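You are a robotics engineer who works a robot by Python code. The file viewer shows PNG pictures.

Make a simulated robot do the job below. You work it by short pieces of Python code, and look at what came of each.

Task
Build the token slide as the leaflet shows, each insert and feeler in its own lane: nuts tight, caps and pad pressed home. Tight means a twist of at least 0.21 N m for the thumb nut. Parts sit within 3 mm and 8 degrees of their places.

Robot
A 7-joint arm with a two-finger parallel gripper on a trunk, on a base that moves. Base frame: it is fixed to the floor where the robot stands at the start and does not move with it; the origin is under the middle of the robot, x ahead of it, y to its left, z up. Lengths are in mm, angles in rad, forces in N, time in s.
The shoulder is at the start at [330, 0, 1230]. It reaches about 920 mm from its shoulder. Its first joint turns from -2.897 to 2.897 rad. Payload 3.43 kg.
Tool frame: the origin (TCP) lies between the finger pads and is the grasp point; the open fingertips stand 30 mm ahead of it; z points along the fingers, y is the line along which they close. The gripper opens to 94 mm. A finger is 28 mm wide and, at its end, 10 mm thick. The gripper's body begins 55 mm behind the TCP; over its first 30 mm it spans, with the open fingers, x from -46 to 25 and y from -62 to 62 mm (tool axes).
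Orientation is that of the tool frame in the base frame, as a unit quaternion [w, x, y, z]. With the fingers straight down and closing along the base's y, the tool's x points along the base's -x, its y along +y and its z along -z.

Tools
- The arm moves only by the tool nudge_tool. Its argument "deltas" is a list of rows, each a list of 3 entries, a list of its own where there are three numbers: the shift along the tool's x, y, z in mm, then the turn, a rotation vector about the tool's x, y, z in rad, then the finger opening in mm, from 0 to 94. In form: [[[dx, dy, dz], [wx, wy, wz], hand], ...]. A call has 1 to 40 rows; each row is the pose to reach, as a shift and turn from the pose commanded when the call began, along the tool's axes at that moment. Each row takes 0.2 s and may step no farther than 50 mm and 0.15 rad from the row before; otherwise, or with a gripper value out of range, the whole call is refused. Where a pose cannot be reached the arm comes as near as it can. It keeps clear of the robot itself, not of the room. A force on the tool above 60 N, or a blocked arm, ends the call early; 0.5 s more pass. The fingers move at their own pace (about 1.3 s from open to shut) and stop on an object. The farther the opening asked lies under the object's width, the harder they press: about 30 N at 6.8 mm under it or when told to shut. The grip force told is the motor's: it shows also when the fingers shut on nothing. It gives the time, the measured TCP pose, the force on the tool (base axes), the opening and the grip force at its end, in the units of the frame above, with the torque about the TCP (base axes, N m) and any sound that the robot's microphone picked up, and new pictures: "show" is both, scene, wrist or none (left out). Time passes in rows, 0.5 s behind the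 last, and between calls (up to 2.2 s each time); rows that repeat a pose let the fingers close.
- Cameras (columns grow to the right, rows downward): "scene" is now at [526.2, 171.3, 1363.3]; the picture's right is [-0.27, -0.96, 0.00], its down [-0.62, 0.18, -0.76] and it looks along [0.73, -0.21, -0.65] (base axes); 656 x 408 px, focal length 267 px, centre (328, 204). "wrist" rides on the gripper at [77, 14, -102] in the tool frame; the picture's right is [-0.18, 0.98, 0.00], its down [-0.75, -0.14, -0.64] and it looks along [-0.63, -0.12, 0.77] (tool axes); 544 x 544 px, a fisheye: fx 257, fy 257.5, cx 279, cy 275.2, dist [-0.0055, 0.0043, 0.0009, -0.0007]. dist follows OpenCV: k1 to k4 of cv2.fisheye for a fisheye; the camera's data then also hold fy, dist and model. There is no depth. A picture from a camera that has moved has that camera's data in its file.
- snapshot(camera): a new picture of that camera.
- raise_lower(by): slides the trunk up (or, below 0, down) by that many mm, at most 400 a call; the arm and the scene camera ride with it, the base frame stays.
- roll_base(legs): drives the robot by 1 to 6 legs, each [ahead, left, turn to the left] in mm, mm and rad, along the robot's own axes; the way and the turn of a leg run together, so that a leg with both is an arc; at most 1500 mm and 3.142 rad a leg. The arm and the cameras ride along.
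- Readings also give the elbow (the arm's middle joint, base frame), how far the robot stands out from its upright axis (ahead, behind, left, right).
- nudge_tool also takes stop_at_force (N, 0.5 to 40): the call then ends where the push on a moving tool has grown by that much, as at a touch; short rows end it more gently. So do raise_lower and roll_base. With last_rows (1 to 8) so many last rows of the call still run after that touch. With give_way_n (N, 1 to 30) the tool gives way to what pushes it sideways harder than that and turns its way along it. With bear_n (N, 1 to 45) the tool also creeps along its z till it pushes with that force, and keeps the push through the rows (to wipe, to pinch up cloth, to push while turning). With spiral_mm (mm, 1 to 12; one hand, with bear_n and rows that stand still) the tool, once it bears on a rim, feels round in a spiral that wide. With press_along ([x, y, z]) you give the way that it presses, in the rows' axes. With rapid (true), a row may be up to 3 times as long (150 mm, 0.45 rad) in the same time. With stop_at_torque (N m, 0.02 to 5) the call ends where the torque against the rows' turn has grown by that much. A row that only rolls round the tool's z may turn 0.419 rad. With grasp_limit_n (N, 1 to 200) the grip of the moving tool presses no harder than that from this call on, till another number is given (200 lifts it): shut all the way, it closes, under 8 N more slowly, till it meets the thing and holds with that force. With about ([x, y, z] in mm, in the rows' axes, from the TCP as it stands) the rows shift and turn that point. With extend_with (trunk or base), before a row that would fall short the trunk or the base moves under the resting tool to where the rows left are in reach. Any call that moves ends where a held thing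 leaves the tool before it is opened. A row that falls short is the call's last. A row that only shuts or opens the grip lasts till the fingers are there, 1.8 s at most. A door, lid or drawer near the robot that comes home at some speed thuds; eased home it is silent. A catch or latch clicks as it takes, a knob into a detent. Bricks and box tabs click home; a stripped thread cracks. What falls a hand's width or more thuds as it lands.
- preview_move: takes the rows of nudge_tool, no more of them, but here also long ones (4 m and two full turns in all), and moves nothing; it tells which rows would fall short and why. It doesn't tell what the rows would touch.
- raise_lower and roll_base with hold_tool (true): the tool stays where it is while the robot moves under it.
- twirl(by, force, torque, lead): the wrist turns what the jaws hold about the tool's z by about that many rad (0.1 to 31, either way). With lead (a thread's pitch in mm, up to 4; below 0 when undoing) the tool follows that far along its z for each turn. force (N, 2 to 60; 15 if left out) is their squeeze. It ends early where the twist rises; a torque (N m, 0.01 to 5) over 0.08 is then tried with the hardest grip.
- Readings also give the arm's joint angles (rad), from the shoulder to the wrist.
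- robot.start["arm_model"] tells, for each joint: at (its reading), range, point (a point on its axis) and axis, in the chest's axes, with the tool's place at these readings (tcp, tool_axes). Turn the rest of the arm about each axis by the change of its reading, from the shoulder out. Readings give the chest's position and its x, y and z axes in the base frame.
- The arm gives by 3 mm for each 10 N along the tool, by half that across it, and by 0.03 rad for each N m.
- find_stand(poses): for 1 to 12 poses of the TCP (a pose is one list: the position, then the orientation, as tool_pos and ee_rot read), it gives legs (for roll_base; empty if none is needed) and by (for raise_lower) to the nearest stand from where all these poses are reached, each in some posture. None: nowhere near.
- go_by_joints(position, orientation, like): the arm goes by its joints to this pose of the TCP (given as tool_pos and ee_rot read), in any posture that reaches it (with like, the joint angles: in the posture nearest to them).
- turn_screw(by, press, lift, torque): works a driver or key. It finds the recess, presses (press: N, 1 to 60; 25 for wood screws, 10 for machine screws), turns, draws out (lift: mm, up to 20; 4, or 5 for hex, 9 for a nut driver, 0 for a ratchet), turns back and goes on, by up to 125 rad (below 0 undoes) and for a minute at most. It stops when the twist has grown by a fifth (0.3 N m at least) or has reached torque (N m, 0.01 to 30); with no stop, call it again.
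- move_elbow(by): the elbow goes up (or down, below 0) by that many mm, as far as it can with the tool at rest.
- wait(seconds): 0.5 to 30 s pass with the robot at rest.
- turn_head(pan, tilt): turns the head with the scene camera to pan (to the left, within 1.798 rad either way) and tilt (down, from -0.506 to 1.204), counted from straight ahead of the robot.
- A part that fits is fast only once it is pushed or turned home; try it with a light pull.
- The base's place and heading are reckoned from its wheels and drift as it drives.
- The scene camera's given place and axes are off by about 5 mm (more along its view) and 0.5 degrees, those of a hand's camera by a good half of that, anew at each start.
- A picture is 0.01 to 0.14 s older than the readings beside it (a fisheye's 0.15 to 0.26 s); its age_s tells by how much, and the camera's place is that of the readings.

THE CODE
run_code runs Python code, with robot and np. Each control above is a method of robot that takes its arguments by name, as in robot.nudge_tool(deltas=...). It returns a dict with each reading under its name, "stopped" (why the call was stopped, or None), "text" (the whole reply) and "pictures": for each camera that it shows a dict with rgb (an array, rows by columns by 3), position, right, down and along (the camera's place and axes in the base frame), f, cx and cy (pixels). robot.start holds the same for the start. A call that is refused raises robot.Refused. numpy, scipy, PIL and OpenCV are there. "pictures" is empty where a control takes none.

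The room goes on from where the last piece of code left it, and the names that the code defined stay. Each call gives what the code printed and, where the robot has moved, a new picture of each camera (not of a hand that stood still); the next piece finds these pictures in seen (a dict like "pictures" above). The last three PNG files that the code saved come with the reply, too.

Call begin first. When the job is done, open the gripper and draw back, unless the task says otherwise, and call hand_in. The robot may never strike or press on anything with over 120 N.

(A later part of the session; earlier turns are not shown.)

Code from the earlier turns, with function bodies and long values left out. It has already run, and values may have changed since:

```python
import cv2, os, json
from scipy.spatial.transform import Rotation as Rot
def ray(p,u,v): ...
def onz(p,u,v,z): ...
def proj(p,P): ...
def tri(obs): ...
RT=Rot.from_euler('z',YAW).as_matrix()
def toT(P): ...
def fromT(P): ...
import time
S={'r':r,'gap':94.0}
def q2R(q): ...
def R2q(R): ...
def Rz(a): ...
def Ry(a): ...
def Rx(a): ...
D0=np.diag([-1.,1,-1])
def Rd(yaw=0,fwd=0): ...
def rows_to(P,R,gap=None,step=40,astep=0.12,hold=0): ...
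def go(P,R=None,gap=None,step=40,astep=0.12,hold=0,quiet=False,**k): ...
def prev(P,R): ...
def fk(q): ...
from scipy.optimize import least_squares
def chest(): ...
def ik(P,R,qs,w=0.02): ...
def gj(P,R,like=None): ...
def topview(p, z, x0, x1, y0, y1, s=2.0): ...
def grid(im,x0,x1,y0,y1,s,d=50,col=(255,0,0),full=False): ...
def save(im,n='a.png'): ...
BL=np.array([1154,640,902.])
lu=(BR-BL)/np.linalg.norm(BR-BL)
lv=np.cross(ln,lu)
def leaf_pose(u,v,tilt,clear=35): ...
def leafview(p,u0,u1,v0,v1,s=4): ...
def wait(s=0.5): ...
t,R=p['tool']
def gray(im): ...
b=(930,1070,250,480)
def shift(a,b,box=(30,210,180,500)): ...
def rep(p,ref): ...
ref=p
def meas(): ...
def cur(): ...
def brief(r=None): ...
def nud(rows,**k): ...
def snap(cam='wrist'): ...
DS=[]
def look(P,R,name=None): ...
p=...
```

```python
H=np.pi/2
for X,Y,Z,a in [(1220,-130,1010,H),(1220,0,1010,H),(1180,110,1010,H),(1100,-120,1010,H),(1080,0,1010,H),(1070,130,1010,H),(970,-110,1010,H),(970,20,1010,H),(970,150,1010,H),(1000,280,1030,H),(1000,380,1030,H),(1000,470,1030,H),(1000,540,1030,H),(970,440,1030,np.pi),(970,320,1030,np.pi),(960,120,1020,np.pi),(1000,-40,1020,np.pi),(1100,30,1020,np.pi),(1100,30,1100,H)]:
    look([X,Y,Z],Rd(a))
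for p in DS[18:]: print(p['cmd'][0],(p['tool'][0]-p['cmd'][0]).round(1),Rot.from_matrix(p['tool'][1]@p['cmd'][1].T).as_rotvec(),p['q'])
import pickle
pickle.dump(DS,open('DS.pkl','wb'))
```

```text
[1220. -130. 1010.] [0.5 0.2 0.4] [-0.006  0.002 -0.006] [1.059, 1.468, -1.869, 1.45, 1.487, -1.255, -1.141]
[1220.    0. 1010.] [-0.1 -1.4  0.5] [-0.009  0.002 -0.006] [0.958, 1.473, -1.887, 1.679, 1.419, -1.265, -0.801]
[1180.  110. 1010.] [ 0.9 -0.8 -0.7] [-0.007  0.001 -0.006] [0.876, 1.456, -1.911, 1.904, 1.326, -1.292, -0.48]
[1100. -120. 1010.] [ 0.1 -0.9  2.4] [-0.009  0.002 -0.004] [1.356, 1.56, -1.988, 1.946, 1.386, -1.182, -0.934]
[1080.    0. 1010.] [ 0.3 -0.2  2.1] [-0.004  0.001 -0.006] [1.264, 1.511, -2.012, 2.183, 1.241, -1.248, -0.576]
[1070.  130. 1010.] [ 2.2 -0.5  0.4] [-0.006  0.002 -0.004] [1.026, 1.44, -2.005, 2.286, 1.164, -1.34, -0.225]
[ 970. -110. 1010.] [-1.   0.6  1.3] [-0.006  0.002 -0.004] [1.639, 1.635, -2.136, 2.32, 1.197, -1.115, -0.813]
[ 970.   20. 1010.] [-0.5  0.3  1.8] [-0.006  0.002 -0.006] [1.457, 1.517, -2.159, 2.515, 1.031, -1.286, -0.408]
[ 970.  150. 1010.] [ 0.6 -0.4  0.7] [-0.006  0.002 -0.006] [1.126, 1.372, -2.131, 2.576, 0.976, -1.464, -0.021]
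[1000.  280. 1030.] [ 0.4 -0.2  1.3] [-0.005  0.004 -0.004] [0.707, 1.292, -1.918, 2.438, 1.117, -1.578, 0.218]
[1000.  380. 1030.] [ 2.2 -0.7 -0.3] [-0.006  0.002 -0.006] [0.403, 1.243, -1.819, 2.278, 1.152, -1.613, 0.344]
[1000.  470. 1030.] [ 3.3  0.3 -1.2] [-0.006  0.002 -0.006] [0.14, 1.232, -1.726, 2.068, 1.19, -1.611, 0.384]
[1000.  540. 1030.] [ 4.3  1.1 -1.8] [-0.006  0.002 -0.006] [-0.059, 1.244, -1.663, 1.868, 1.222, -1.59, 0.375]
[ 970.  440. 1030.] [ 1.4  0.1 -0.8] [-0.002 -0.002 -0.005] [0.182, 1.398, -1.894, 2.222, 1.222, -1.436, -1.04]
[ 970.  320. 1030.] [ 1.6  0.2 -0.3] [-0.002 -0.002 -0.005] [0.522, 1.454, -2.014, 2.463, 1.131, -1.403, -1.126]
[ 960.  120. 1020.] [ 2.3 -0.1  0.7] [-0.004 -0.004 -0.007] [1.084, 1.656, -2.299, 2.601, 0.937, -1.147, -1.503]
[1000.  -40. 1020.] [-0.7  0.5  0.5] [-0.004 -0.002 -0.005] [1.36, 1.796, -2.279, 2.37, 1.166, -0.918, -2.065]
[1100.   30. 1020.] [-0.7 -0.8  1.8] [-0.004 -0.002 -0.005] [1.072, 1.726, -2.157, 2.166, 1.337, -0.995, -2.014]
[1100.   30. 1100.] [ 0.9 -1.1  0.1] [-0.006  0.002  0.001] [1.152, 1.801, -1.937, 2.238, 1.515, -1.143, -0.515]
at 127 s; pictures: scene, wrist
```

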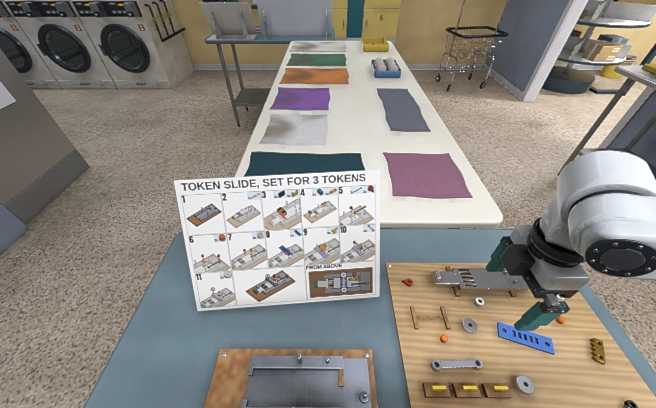

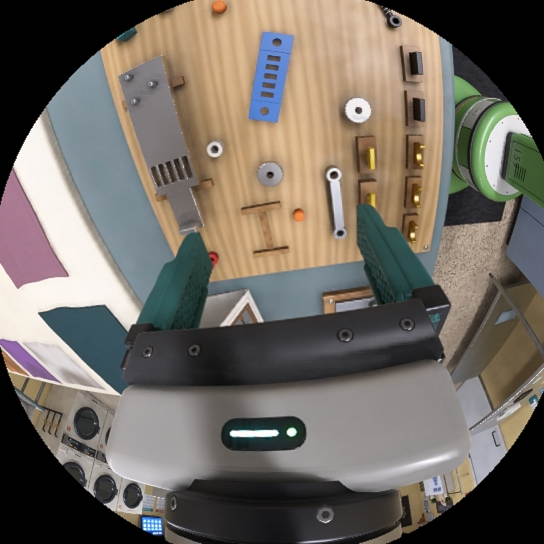

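```python
st=np.stack([gray(p['rgb']) for p in DS])
def hand_mask(gap=94,held=False):
    m=np.zeros((544,544),np.uint8); cv2.circle(m,(279,275),283,255,-1)
    m[:3]=0; m[:,:3]=0; m[:,-3:]=0
    cv2.fillPoly(m,[np.array([(95,544),(100,410),(118,330),(210,320),(380,298),(445,280),(458,305),(450,360),(478,430),(470,475),(410,544)])],0)
    if gap>90:
        cv2.fillPoly(m,[np.array([(120,335),(183,228),(204,228),(219,262),(210,335)])],0)
        cv2.fillPoly(m,[np.array([(352,200),(378,200),(404,226),(440,285),(380,312),(354,265)])],0)
    else:
        cv2.fillPoly(m,[np.array([(120,335),(183,222),(352,190),(378,195),(404,226),(445,285),(380,330)])],0)
    return m
M94=hand_mask()
sift=cv2.SIFT_create(contrastThreshold=0.012,edgeThreshold=8)
def feats(p,mask=None):
    if mask is None: mask=M94
    out=[]
    c=p['position']; g=cv2.cvtColor(p['rgb'],cv2.COLOR_RGB2GRAY)
    s=1.7
    x0,x1,y0,y1=max(880,c[0]-330),min(1300,c[0]+330),max(-270,c[1]-330),min(580,c[1]+330)
    planes=[(np.array([x1,y1,908.]),np.array([0,-1,0.]),np.array([-1,0,0.]),y1-y0,x1-x0,0)]
    planes.append((BL+200*lv,lu,-lv,420,200,1))
    for O,eu,ev,W,Hh,kind in planes:
        U,V=np.meshgrid(np.arange(0,W,1/s),np.arange(0,Hh,1/s)); P=O+U[...,None]*eu+V[...,None]*ev
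        uv=proj(p,P).astype(np.float32)
        im=cv2.remap(g,uv[...,0],uv[...,1],cv2.INTER_CUBIC); m=cv2.remap(mask,uv[...,0],uv[...,1],cv2.INTER_NEAREST)
        m[np.linalg.norm(P-c,axis=-1)>400]=0
        m=cv2.erode(m,np.ones((9,9)))
        if m.sum()==0: continue
        kp,de=sift.detectAndCompute(im,m)
        if de is None: continue
        for k,d in zip(kp,de):
            if k.size>22: continue
            X=O+(k.pt[0]-0.25)/s*eu+(k.pt[1]-0.25)/s*ev
            out.append((proj(p,X),X,d,kind,k.angle,k.size))
    return dict(uv=np.array([o[0] for o in out]),X=np.array([o[1] for o in out]),d=np.array([o[2] for o in out]),kind=np.array([o[3] for o in out]),ang=np.array([o[4] for o in out]),size=np.array([o[5] for o in out]))
t0=time.time()
FE=[feats(p) for p in DS]
print([len(f['uv']) for f in FE],time.time()-t0, os.cpu_count())
im=DS[8]['rgb'].copy(); im[M94==0]//=2
for u,v in FE[8]['uv']: cv2.circle(im,(int(u),int(v)),2,(255,0,0),-1)
im2=DS[28]['rgb'].copy(); im2[M94==0]//=2
for u,v in FE[28]['uv']: cv2.circle(im2,(int(u),int(v)),2,(255,0,0),-1)
save(np.hstack([im,im2]))
```

```text
[1925, 1511, 807, 529, 888, 1430, 1422, 1241, 904, 660, 651, 871, 1488, 2318, 1678, 466, 469, 462, 580, 777, 896, 645, 881, 955, 634, 820, 1151, 1892, 2300, 1941, 1930, 545, 709, 851, 958, 1288, 1005] 31.789800882339478 2
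at 127 s; pictures: a.png
```

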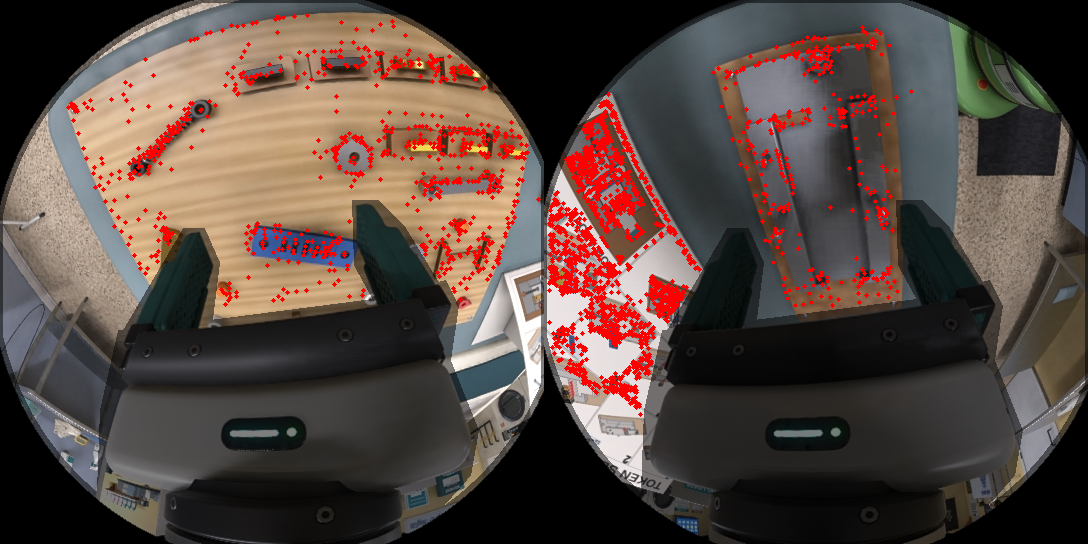

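```python
def rays(p,uv):
    x=(uv[:,0]-p['cx'])/p['f']; y=(uv[:,1]-p['cy'])/p['fy']; td=np.hypot(x,y); th=td.copy(); k=p['dist']
    for _ in range(6): th=td/(1+k[0]*th**2+k[1]*th**4+k[2]*th**6+k[3]*th**8)
    s=np.sin(th)/np.maximum(td,1e-9)
    return (x*s)[:,None]*p['right']+(y*s)[:,None]*p['down']+np.cos(th)[:,None]*p['along']
def match(pa,fa,pb,fb,tol=4.0):
    da=fa['d']/np.linalg.norm(fa['d'],axis=1)[:,None]; db=fb['d']/np.linalg.norm(fb['d'],axis=1)[:,None]
    Sm=da@db.T
    dist=np.linalg.norm(fa['X'][:,None].astype(np.float32)-fb['X'][None].astype(np.float32),axis=-1)
    dang=np.abs((fa['ang'][:,None]-fb['ang'][None]+180)%360-180)
    rat=fa['size'][:,None]/fb['size'][None]
    ok=(fa['kind'][:,None]==fb['kind'][None])&(dist<np.where(fa['kind']==1,8,22)[:,None])&(dang<25)&(rat<1.35)&(rat>0.74)
    Sm=np.where(ok,Sm,0); j=Sm.argmax(1); i=np.arange(len(j)); g=(Sm[i,j]>0.93)&(Sm.argmax(0)[j]==i)
    i,j=i[g],j[g]
    if len(i)==0: return i,j
    ra=rays(pa,fa['uv'][i]); rb=rays(pb,fb['uv'][j]); n=np.cross(ra,rb); n/=np.linalg.norm(n,axis=1)[:,None]
    g=np.abs(n@(pb['position']-pa['position']))<tol
    return i[g],j[g]
t0=time.time()
MT={}
for a in range(len(DS)):
    for b_ in range(a+1,len(DS)):
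        d=np.linalg.norm(DS[a]['position']-DS[b_]['position'])
        if d<230: MT[a,b_]=match(DS[a],FE[a],DS[b_],FE[b_])
print(len(MT),time.time()-t0,sum(len(v[0]) for v in MT.values()))
par={}
def find(x):
    while par.setdefault(x,x)!=x: par[x]=par[par[x]]; x=par[x]
    return x
for (a,b_),(i,j) in MT.items():
    for u,v in zip(i,j): par[find((a,int(u)))]=find((b_,int(v)))
tr={}
for x in list(par): tr.setdefault(find(x),[]).append(x)
TR=[t for t in tr.values() if len(t)>=3 and len(set(a for a,_ in t))==len(t)]
print(len(TR),np.bincount([a for t in TR for a,_ in t]),np.bincount([FE[t[0][0]]['kind'][t[0][1]] for t in TR]))
```

```text
291 36.633867025375366 8374
1151 [237 114  69  52  97 135 159 140  78  59  63 124 238 361 218  48  31  23  26  47  61  51  90  60  35  60 120 338 337 247 209  19  25  26  98  93 104] [552 599]
at 127 s; pictures: none, as the robot has not moved
```

```python
import scipy.sparse as sp, scipy.sparse.linalg as spl
def camR(p): return np.stack([p['right'],p['down'],p['along']],1)
def orth(R):
    U,_,Vt=np.linalg.svd(R); return U@Vt
HE_R0=orth(np.mean([p['tool'][1].T@camR(p) for p in DS],0)); HE_t0=np.mean([p['tool'][1].T@(p['position']-p['tool'][0]) for p in DS],0)
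print(HE_R0,HE_t0,np.std([p['tool'][1].T@(p['position']-p['tool'][0]) for p in DS],0))
INTR={k:DS[0][k] for k in('f','fy','cx','cy','dist','model')}
IDP=dict(INTR,right=np.array([1.,0,0]),down=np.array([0,1.,0]),along=np.array([0,0,1.]),position=np.zeros(3))
def skew(v):
    v=np.asarray(v); M=np.zeros(v.shape[:-1]+(3,3)); M[...,0,1]=-v[...,2]; M[...,0,2]=v[...,1]; M[...,1,0]=v[...,2]; M[...,1,2]=-v[...,0]; M[...,2,0]=-v[...,1]; M[...,2,1]=v[...,0]; return M
def tang(b):
    e1=np.cross(b,[0,1,0.]); e1/=np.linalg.norm(e1,axis=1)[:,None]; e2=np.cross(b,e1); return np.stack([e1,e2],1)
def BA(DS,ci,pi,uv,X,iters=12,sig=0.35,w=None,fixHE=False):
    nc=len(DS); npt=len(X); X=X.copy()
    Rc=np.array([orth(camR(p)) for p in DS]); C=np.array([p['position'] for p in DS])
    Rt=np.array([orth(camR(p))@HE_R0.T for p in DS]); Tt=np.array([(p['tool'][0]+p['position']-Rt[i]@HE_t0)/2 for i,p in enumerate(DS)])
    hR=HE_R0.copy(); ht=HE_t0.copy()
    E=tang(rays(IDP,uv))*257; n=len(ci); N=6*nc+3*npt+6
    for it in range(iters):
        D=X[pi]-C[ci]; L=np.linalg.norm(D,axis=1); d=D/L[:,None]; EW=np.einsum('nij,nkj->nik',E,Rc[ci])
        res=np.einsum('nij,nj->ni',EW,d); JX=(EW-res[:,:,None]*d[:,None,:])/L[:,None,None]; JW=EW@skew(d)
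        e=np.linalg.norm(res,axis=1); c=max(0.5,6*0.6**it); wt=1/np.sqrt(1+(e/c)**2)/sig
        rows=np.arange(2*n).reshape(n,2,1)
        I=[];Jc=[];V=[]
        for J,off in((JX,6*nc+3*pi),(-JX,6*ci),(JW,6*ci+3)):
            I.append(np.broadcast_to(rows,J.shape).ravel()); Jc.append(np.broadcast_to(off[:,None,None]+np.arange(3),J.shape).ravel()); V.append((J*wt[:,None,None]).ravel())
        r=[(res*wt[:,None]).ravel()]; k=2*n
        def add(k,off,M):
            ii,jj=np.mgrid[0:3,0:3]; I.append((k+ii).ravel()); Jc.append((off+jj).ravel()); V.append(M.ravel())
        pe=[]
        for i in range(nc):
            ep=C[i]-Tt[i]-Rt[i]@ht; er=Rot.from_matrix(Rc[i]@(Rt[i]@hR).T).as_rotvec(); pe.append(np.r_[ep,er])
            add(k,6*i,np.eye(3)/0.8); add(k,N-6,-Rt[i]/0.8); add(k+3,6*i+3,np.eye(3)/0.002); add(k+3,N-3,-Rt[i]/0.002); r+= [ep/0.8,er/0.002]; k+=6
        add(k,N-6,np.eye(3)/3); add(k+3,N-3,np.eye(3)/0.006); r+=[(ht-HE_t0)/3,Rot.from_matrix(hR@HE_R0.T).as_rotvec()/0.006]; k+=6
        J=sp.csr_matrix((np.concatenate(V),(np.concatenate(I),np.concatenate(Jc))),shape=(k,N)); r=np.concatenate(r)
        dx=-spl.spsolve((J.T@J+sp.eye(N)*1e-3).tocsc(),J.T@r)
        dc=dx[:6*nc].reshape(nc,6); C+=dc[:,:3]; Rc=Rot.from_rotvec(dc[:,3:]).as_matrix()@Rc; X+=dx[6*nc:-6].reshape(-1,3)
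        ht+=dx[-6:-3]; hR=Rot.from_rotvec(dx[-3:]).as_matrix()@hR
    return dict(C=C,R=Rc,X=X,hR=hR,ht=ht,e=e,pe=np.array(pe))
ci=np.array([a for t in TR for a,_ in t]); pi=np.array([k for k,t in enumerate(TR) for _ in t]); uv=np.array([FE[a]['uv'][i] for t in TR for a,i in t])
X0=np.array([np.mean([FE[a]['X'][i] for a,i in t],0) for t in TR])
t0=time.time(); B=BA(DS,ci,pi,uv,X0); print(time.time()-t0)
print(np.percentile(B['e'],[25,50,75,90]),B['ht'],Rot.from_matrix(B['hR']@HE_R0.T).as_rotvec())
np.set_printoptions(precision=4); print(np.c_[B['pe'][:,:3].round(1),(B['pe'][:,3:]*1000).round(1)]); np.set_printoptions(precision=3)
```

```text
[[-0.185 -0.753 -0.631]
 [ 0.983 -0.142 -0.119]
 [ 0.    -0.642  0.767]] [  77.73    14.739 -102.331] [0.989 0.951 0.732]
10.450610399246216
[0.082 0.155 0.328 1.242] [  81.198   14.419 -101.566] [-0.004 -0.005 -0.002]
[[-0.2 -0.6  0.4  0.2  1.8 -0.5]
 [ 0.   0.5  0.4 -0.8 -0.9  1.6]
 [-0.2  0.2  0.7  0.6 -0.5  0.4]
 [-0.3  0.3  0.3  0.1  0.7 -0.6]
 [ 0.2 -0.2 -0.3  0.5 -0.8 -0.4]
 [ 0.   0.3 -0.1  1.3  1.2  1.1]
 [ 0.7 -0.1  0.1  0.4 -1.5  1.3]
 [-0.1  0.4  0.1 -1.2  0.5 -0.7]
 [ 0.3 -0.1 -0.6 -1.  -0.7 -1.3]
 [-0.1 -0.1  0.3 -0.   0.3  0.5]
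 [-0.5  0.4 -0.7 -0.3 -0.9 -0.6]
 [-0.5 -1.1  0.1 -1.8 -0.1 -0.4]
 [ 0.8  0.5 -0.2  0.2 -0.6 -1.1]
 [ 0.3 -0.4  0.2  0.4  0.9 -1. ]
 [-0.4  0.3 -0.2 -0.8  1.1  0.5]
 [-0.5 -0.3 -0.1 -0.3  0.4  1.5]
 [ 0.3 -0.3  0.3 -0.6 -0.7 -0.7]
 [-0.6 -0.1 -0.2  0.5  0.6 -2.7]
 [-0.2 -0.2  0.4  0.5  0.4  0.9]
 [ 0.3  0.5  0.  -0.6  1.3 -0.1]
 [-0.   0.   0.2  1.1 -0.1  0.7]
 [-0.5 -0.2  0.1 -0.3 -0.4 -0.8]
 [-0.1 -0.  -1.1 -0.2 -2.   0.9]
 [-0.2 -0.2 -0.5  0.4  1.2  0.3]
 [ 0.7  0.1 -0.5 -0.4 -1.4 -0.1]
 [ 0.3  0.1  0.5  0.5  0.9  2. ]
 [ 0.5  0.1  0.   0.7 -0.8  1.1]
 [ 0.5 -0.4 -1.   1.4  1.   0.2]
 [-0.5  0.3 -0.1 -0.7 -0.3  0.4]
 [-0.1  0.3  0.8 -0.   0.4  0.4]
 [-0.2  0.  -0.  -0.4 -0.4 -1.4]
 [ 0.2 -0.3 -0.8 -0.3 -0.3  1. ]
 [ 0.  -0.2  0.4 -0.9 -0.3 -0.2]
 [-0.  -0.3  0.  -0.8 -1.1  0.3]
 [-0.  -0.   0.2 -0.6  0.1 -0.6]
 [ 0.2  0.2  0.1 -0.8  1.2 -2.7]
 [ 0.   0.5  0.4 -0.  -0.2  0.8]]
at 127 s; pictures: none, as the robot has not moved
```

```python
HE={'R':B['hR'],'t':B['ht']}
def setcam(p,R,C):
    p=dict(p); p['right'],p['down'],p['along']=R.T.copy(); p['position']=np.array(C,float)
    Rt=R@HE['R'].T; p['T']=(C-Rt@HE['t'],Rt); return p
KF=[setcam(p,B['R'][i],B['C'][i]) for i,p in enumerate(DS)]
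def mkmap():
    good=B['e']<0.6; cnt=np.bincount(pi[good],minlength=len(B['X']))
    obs=[(k,a,i) for k,t in enumerate(TR) for a,i in t]
    sel=[o for o,g in zip(obs,good) if g and cnt[o[0]]>=3]
    d=np.array([FE[a]['d'][i] for k,a,i in sel]); d/=np.linalg.norm(d,axis=1)[:,None]
    return dict(id=np.array([o[0] for o in sel]),X=B['X'][[o[0] for o in sel]],d=d,kind=np.array([FE[a]['kind'][i] for k,a,i in sel]),C=B['C'][[o[1] for o in sel]],size=np.array([FE[a]['size'][i] for k,a,i in sel]))
MAP=mkmap(); print(len(MAP['id']),len(set(MAP['id'])))
def prior_cam(p):
    Rt=orth(camR(p))@HE_R0.T; Rt=orth(Rt+p['tool'][1]); Tt=(p['tool'][0]+p['position']-Rt@HE_t0)/2
    return Rt@HE['R'],Tt+Rt@HE['t']
def loc(p,verbose=True,mask=None):
    R0,C0=prior_cam(p); q=setcam(p,R0,C0); q['raw']=p
    f=feats(q,hand_mask(p['gap']) if mask is None else mask); q['fe']=f
    uvm=proj(q,MAP['X']); vis=np.where((np.hypot(uvm[:,0]-279,uvm[:,1]-275)<285)&(np.linalg.norm(MAP['X']-C0,axis=1)<420))[0]
    d=f['d']/np.linalg.norm(f['d'],axis=1)[:,None]; Sm=MAP['d'][vis]@d.T
    ok=(np.hypot(uvm[vis,0,None]-f['uv'][None,:,0],uvm[vis,1,None]-f['uv'][None,:,1])<4.5)&(MAP['kind'][vis,None]==f['kind'][None])
    Sm=np.where(ok,Sm,0); j=Sm.argmax(1); s=Sm.max(1); best={}
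    for m,jj,ss in zip(vis,j,s):
        if ss>0.92 and ss>best.get(MAP['id'][m],(0,))[0]: best[MAP['id'][m]]=(ss,m,jj)
    R,C=R0.copy(),C0.copy()
    if len(best)<4:
        print('loc: few matches',len(best)); q['n']=0; return q
    mm=np.array([v[1] for v in best.values()]); jj=np.array([v[2] for v in best.values()])
    X=MAP['X'][mm]; E=tang(rays(IDP,f['uv'][jj]))*257
    for it in range(14):
        D=X-C; L=np.linalg.norm(D,axis=1); dd=D/L[:,None]; EW=np.einsum('nij,kj->nik',E,R)
        res=np.einsum('nij,nj->ni',EW,dd); JX=(EW-res[:,:,None]*dd[:,None,:])/L[:,None,None]; JW=EW@skew(dd)
        e=np.linalg.norm(res,axis=1); c=max(0.4,3*0.6**it); wt=1/np.sqrt(1+(e/c)**2)/0.35
        J=np.vstack([(np.concatenate([-JX,JW],2)*wt[:,None,None]).reshape(-1,6),np.diag([1/.6]*3+[1/.0015]*3)])
        r=np.r_[(res*wt[:,None]).ravel(),(C-C0)/.6,Rot.from_matrix(R@R0.T).as_rotvec()/.0015]
        dx=-np.linalg.lstsq(J,r,rcond=None)[0]; C=C+dx[:3]; R=Rot.from_rotvec(dx[3:]).as_matrix()@R
    q=setcam(q,R,C); q['n']=int((e<0.6).sum())
    cov=np.linalg.inv(J.T@J); G=np.hstack([np.eye(3),-skew(q['T'][0]+q['T'][1][:,2]*30-C)]); q['sd']=np.sqrt(np.diag(G@cov@G.T))
    if verbose:
        T,Rt=q['T']; print(f"loc n={q['n']}/{len(e)} T={T.round(2)} -est={(T-p['cmd'][0]).round(2)} -rd={(T-p['tool'][0]).round(1)} rot-est={(1000*Rot.from_matrix(Rt@p['cmd'][1].T).as_rotvec()).round(1)} sd={q['sd'].round(2)}")
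    return q
for i in (1,8,16,28): 
    q=loc(DS[i]); print(q['T'][0]-KF[i]['T'][0])
def tv(p,z,x0,x1,y0,y1,s,d=10): return grid(topview(p,z,x0,x1,y0,y1,s),x0,x1,y0,y1,s,d)
for i,p in enumerate(KF): print(i,p['position'].round(),end='; ')
save(tv(KF[6],915,915,1070,-10,190,7),'a.png')
save(tv(KF[8],915,915,1070,-210,0,7),'b.png')
```

```text
3088 839
loc n=75/82 T=[1062.33  400.35 1029.08] -est=[ 2.33  0.35 -0.92] -rd=[-0.4 -0.2  0.9] rot-est=[-2.1 -1.  -4.7] sd=[0.09 0.1  0.09]
[ 0.039 -0.012  0.041]
loc n=45/57 T=[1030.35  -90.13 1010.93] -est=[ 0.35 -0.13  0.93] -rd=[ 0.5  0.3 -0.5] rot-est=[-2.6 -0.7 -5.1] sd=[0.11 0.13 0.11]
[0.029 0.093 0.109]
loc n=16/18 T=[1289.49 -101.29 1010.46] -est=[-0.51 -1.29  0.46] -rd=[-0.5 -0.3  0.9] rot-est=[-1.8  4.3 -3.5] sd=[0.13 0.2  0.2 ]
[-0.108 -0.019 -0.021]
loc n=271/274 T=[1000.95  379.99 1029.88] -est=[ 0.95 -0.01 -0.12] -rd=[-1.3  0.7  0.2] rot-est=[-5.3  2.  -5.4] sd=[0.08 0.12 0.18]
[0.028 0.008 0.021]
0 [ 980.  314. 1130.]; 1 [ 981.  415. 1130.]; 2 [ 980.  505. 1130.]; 3 [ 921.  454. 1131.]; 4 [ 920.  344. 1131.]; 5 [ 950.  233. 1132.]; 6 [ 950.  124. 1112.]; 7 [ 950.   25. 1112.]; 8 [ 949.  -75. 1112.]; 9 [ 949. -176. 1113.]; 10 [1048. -186. 1112.]; 11 [1050.  -76. 1111.]; 12 [1050.   25. 1112.]; 13 [1050.  123. 1112.]; 14 [1160.  115. 1111.]; 15 [1209.   13. 1113.]; 16 [1209.  -86. 1112.]; 17 [1169. -187. 1113.]; 18 [1206. -211. 1114.]; 19 [1205.  -81. 1113.]; 20 [1166.   28. 1111.]; 21 [1084. -201. 1115.]; 22 [1065.  -81. 1113.]; 23 [1056.   49. 1112.]; 24 [ 955. -190. 1113.]; 25 [ 955.  -60. 1113.]; 26 [ 956.   70. 1113.]; 27 [ 986.  199. 1132.]; 28 [ 986.  299. 1132.]; 29 [ 988.  390. 1131.]; 30 [ 989.  461. 1130.]; 31 [1052.  426. 1131.]; 32 [1052.  306. 1132.]; 33 [1042.  105. 1123.]; 34 [1080.  -54. 1122.]; 35 [1180.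   15. 1123.]; 36 [1086.  -51. 1202.];
at 127 s; pictures: a.png, b.png
```

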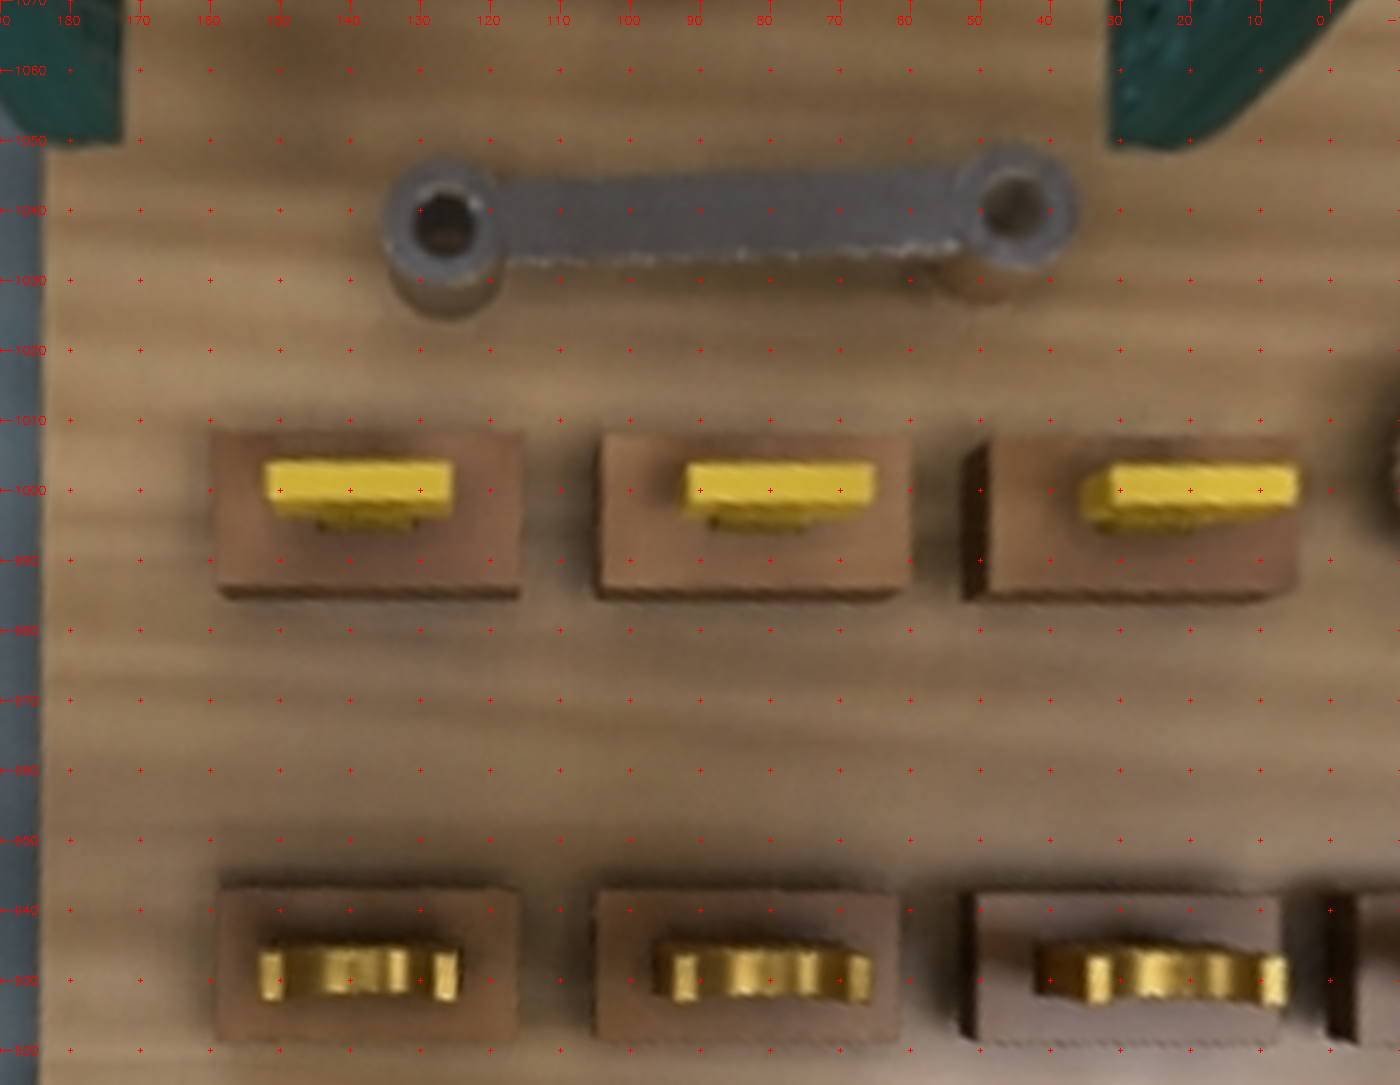

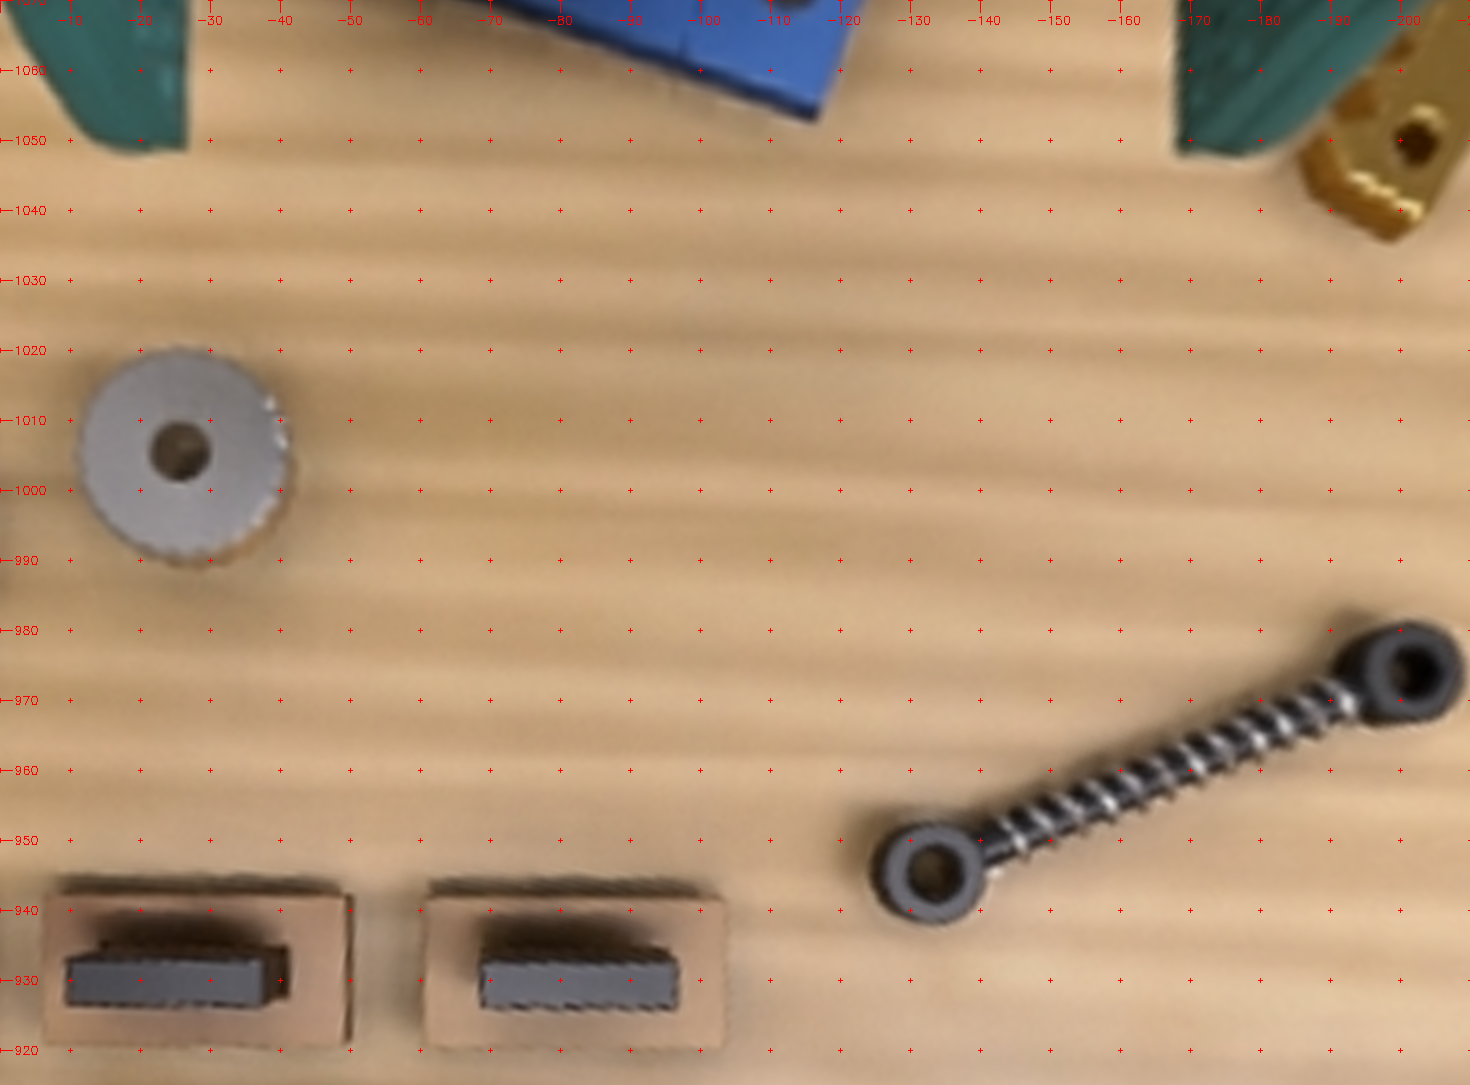

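```python
def tvh(p,z,x0,x1,y0,y1,s,d=10):
    im=tv(p,z,x0,x1,y0,y1,s,d); done=[]
    cnt=np.bincount(MAP['id'])
    for k in np.argsort(-cnt):
        if cnt[k]<3: break
        X=B['X'][k]; Q=p['position']+(X-p['position'])*(z-p['position'][2])/(X[2]-p['position'][2])
        u,v=int((y1-Q[1])*s),int((x1-Q[0])*s)
        if 0<u<im.shape[1] and 0<v<im.shape[0] and all(abs(u-a)>36 or abs(v-b)>14 for a,b in done):
            done.append((u,v)); cv2.circle(im,(u,v),2,(0,255,0),-1); cv2.putText(im,f'{X[2]-900:.1f}',(u+3,v),0,0.42,(0,255,0),1,cv2.LINE_AA)
    return im
save(tvh(KF[19],920,1140,1275,-230,30,5.6),'a.png')
save(tvh(KF[14],915,1060,1260,-20,190,5.6),'b.png')
save(tvh(KF[10],912,1020,1150,-240,0,6),'c.png')
```

```text
at 127 s; pictures: a.png, b.png, c.png
```

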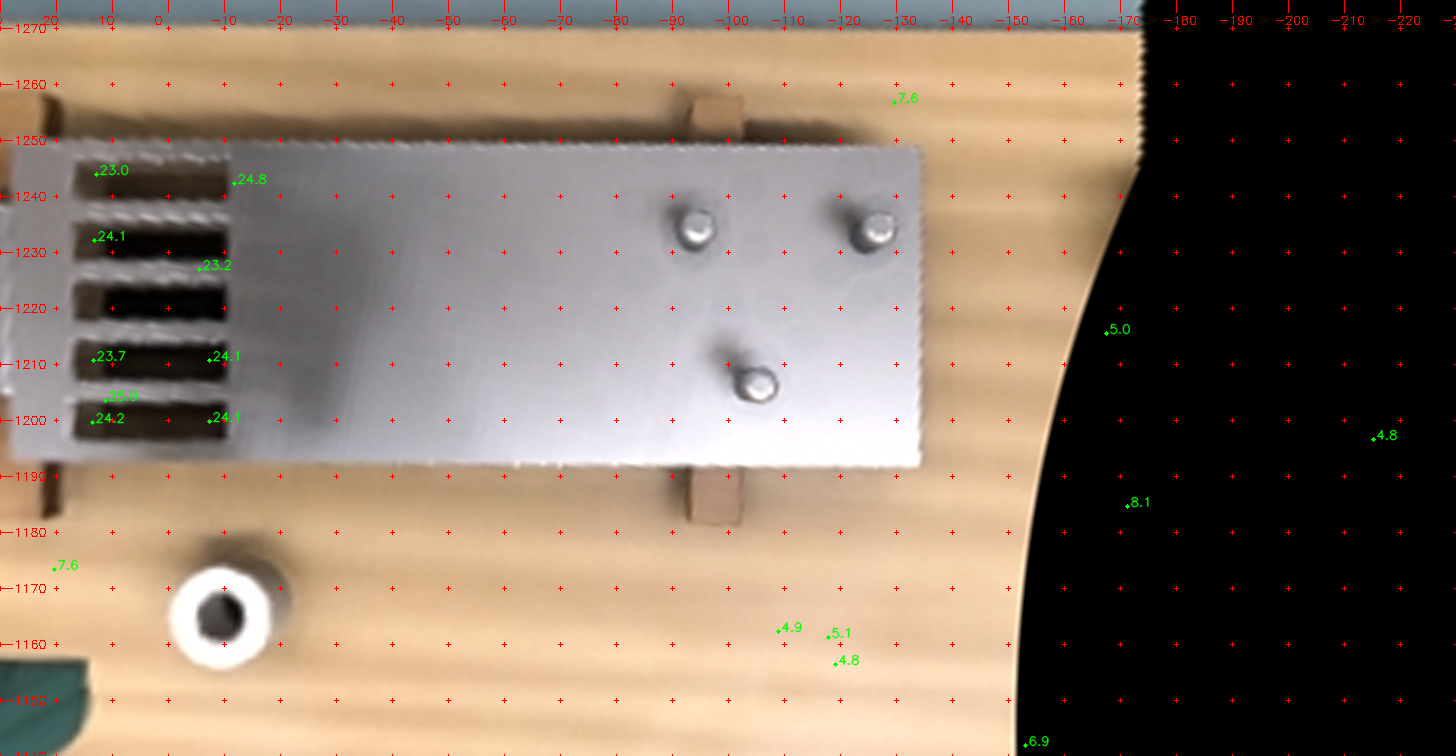

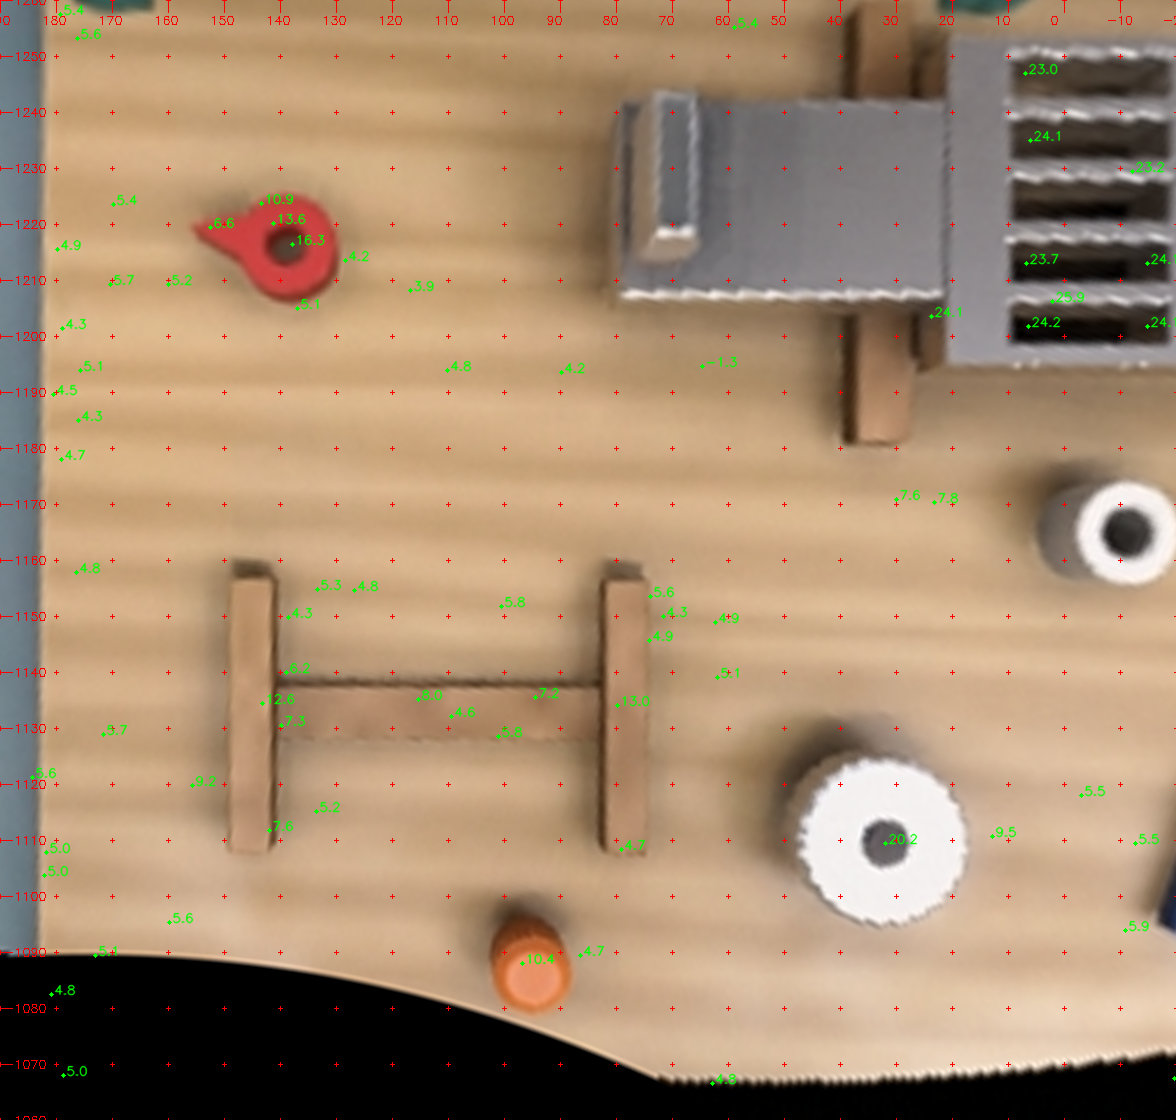

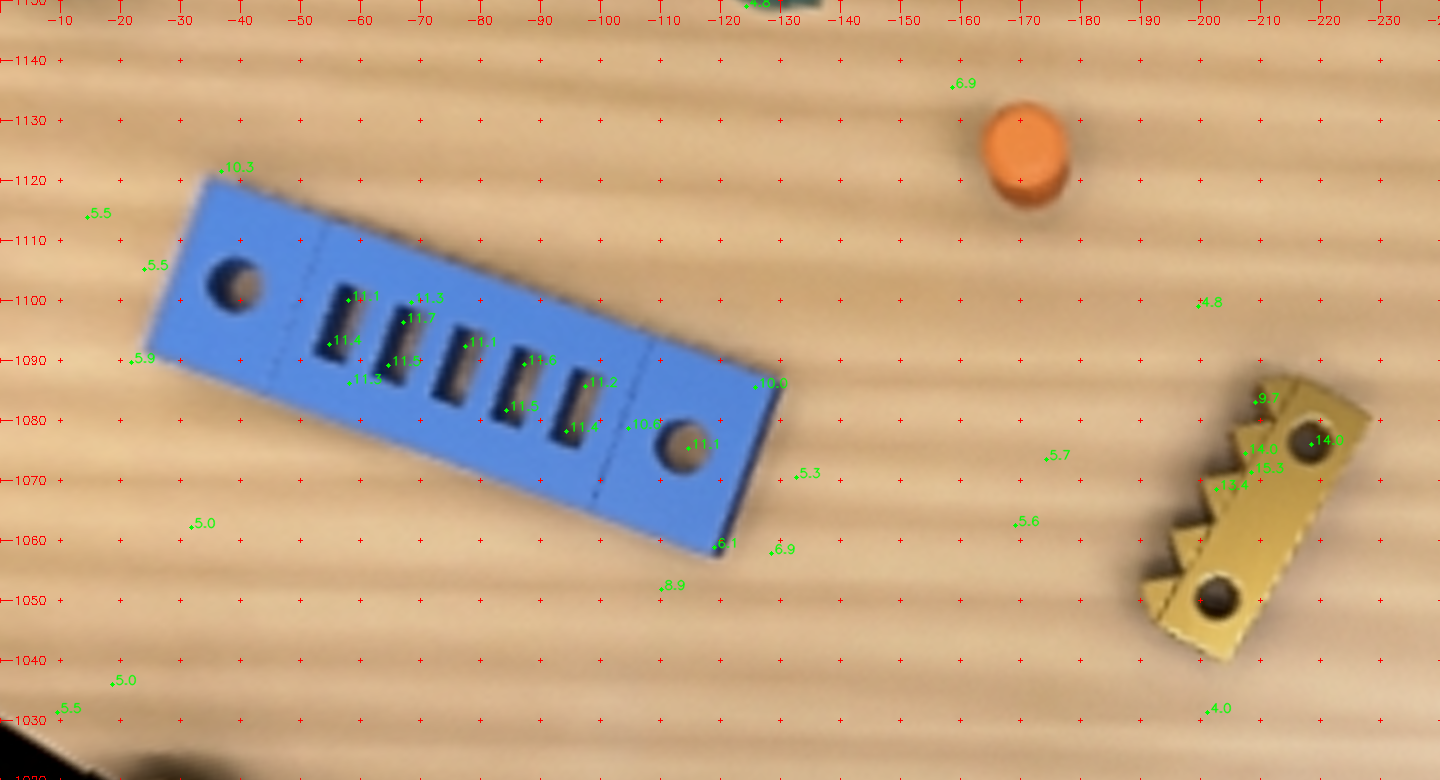

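```python
def circ(cx,cy,z,r,n=None,a0=0,a1=2*np.pi):
    n=n or 28; a=a0+(np.arange(n)+.5)/n*(a1-a0); N=np.stack([np.cos(a),np.sin(a),0*a],1); return np.array([cx,cy,z])+r*N,N
def seg(A,B_,z,n=8,m=0.1):
    A=np.r_[A,z]; B_=np.r_[B_,z]; t=np.linspace(m,1-m,n)[:,None]; d=(B_-A)/np.linalg.norm(B_-A)
    return A+(B_-A)*t,np.tile([d[1],-d[0],0],(n,1))
def cat(*l): return np.vstack([a for a,b in l]),np.vstack([b for a,b in l])
def ax2(a): return np.array([np.cos(a),np.sin(a)]),np.array([-np.sin(a),np.cos(a)])
def rect(cx,cy,z,LX,LY,a,nx=6,ny=10,m=0.15):
    ex,ey=ax2(a); c=np.array([cx,cy]); K=[c+ex*LX/2*i+ey*LY/2*j for i,j in((1,-1),(1,1),(-1,1),(-1,-1))]
    return cat(*[seg(K[i],K[(i+1)%4],z,(ny,nx)[i%2],m) for i in range(4)])
def vmask(p):
    if 'mask' not in p: p['mask']=hand_mask(p['gap'])
    return p['mask']
def fit(fn,x0,views,free=None,ws=(2.0,1.2,0.7,0.7),usemask=True,minc=4,name='',pol=0):
    x=np.array(x0,float); free=list(range(len(x))) if free is None else list(free)
    for w in ws:
        P,N=fn(*x); obs=[]; t=np.arange(-w-0.4,w+0.41,0.1)
        for p in views:
            Q=P[:,None]+N[:,None]*t[None,:,None]; uv=proj(p,Q).astype(np.float32)
            if 'f32' not in p: p['f32']=p['rgb'].astype(np.float32)
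            pr=cv2.remap(p['f32'],uv[...,0],uv[...,1],cv2.INTER_CUBIC)
            ok=cv2.remap(vmask(p),uv[...,0],uv[...,1],cv2.INTER_NEAREST).min(1)>0 if usemask else np.ones(len(P),bool)
            dd=pr[:,8:]-pr[:,:-8]; g=np.linalg.norm(dd,axis=-1)/1.7
            if pol: g=g*(np.sign(dd.sum(-1))==pol)
            g=cv2.GaussianBlur(g,(7,1),1.5); tt=t[4:-4]
            k=(g*np.exp(-0.15*(tt/w)**2)).argmax(1); gm=g[np.arange(len(P)),k]; ok&=(gm>minc)&(k>0)&(k<len(tt)-1)
            i=np.where(ok)[0]
            if len(i): obs.append((i,p['position'],P[i]+N[i]*tt[k[i]][:,None]-p['position'],np.minimum(1,gm[i]/15)))
        def res(v):
            y=x.copy(); y[free]=v; P,N=fn(*y); o=[]
            for i,c,d,wt in obs:
                Q=c+d*((P[i,2]-c[2])/d[:,2])[:,None]; o.append(wt*((Q-P[i])*N[i]).sum(1))
            return np.concatenate(o+[(v-x[free])*0.01])
        s=least_squares(res,x[free],loss='cauchy',f_scale=0.2); x[free]=s.x
    print(name,np.array2string(x,precision=3),'n',len(s.fun),'med',np.median(np.abs(s.fun)).round(2))
    return x
def near(P,n=5,views=None):
    P=np.asarray(P,float); c=[]
    for p in (views or KF):
        u,v=proj(p,P)
        if 0<u<543 and 0<v<543 and vmask(p)[int(v),int(u)]: c.append((np.linalg.norm(p['position']-P),p))
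    return [p for d,p in sorted(c,key=lambda a:a[0])[:n]]
def tile(p,fn,x,half=15,s=8,z=None,hy=None):
    P,N=fn(*x); c=(P.max(0)+P.min(0))/2; z=c[2] if z is None else z; hy=hy or half
    x0,x1,y0,y1=c[0]-half,c[0]+half,c[1]-hy,c[1]+hy
    im=topview(p,z,x0,x1,y0,y1,s).copy(); Q=p['position']+(P-p['position'])*((z-p['position'][2])/(P[:,2]-p['position'][2]))[:,None]
    for q in Q: cv2.circle(im,(int(round((y1-q[1])*s*16)),int(round((x1-q[0])*s*16))),16,(0,255,0),-1,cv2.LINE_AA,4)
    return im
def mont(rows,n='a.png'):
    rs=[]
    for r_ in rows:
        h=max(t.shape[0] for t in r_); rs.append(np.hstack([np.pad(t,((0,h-t.shape[0]+2),(0,2),(0,0))) for t in r_]))
    w=max(r_.shape[1] for r_ in rs); save(np.vstack([np.pad(r_,((0,0),(0,w-r_.shape[1]),(0,0))) for r_ in rs]),n)
FV=[KF[i] for i in(0,1,2,3,4,27,28,29,31,32)]
fb=fit(rect,[999,397,908,133,305,0],FV,ws=(5,3,1.5,0.8,0.8),name='wood board')
def rails(cx,cy,z,Wo,Wi,Y0,Y1,a):
    ex,ey=ax2(a); c=np.array([cx,cy]); l=[]
    for w in(-Wo/2,-Wi/2,Wi/2,Wo/2):
        l.append(seg(c+ex*w+ey*(Y0+12-cy),c+ex*w+ey*(Y1-12-cy),z,16,0))
    for sg in(-1,1):
        for Y in(Y0,Y1): l.append(seg(c+ex*sg*Wi/2+ey*(Y-cy),c+ex*sg*Wo/2+ey*(Y-cy),z,5,0.15))
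    return cat(*l)
fr=fit(rails,[1000,387,924,102,60,303,484,0],FV,free=[0,2,3,4,5,6,7],ws=(3,2,1,0.7),name='rails')
mont([[tile(p,rails,fr,60,5,hy=125)] for p in (KF[1],KF[28])])
```

```text
wood board [998.101 402.686 907.752 139.458 309.695  -0.005] n 273 med 0.1
rails [997.975 387.    928.069 101.991  59.071 307.659 478.541  -0.005] n 725 med 0.17
at 127 s; pictures: a.png
```

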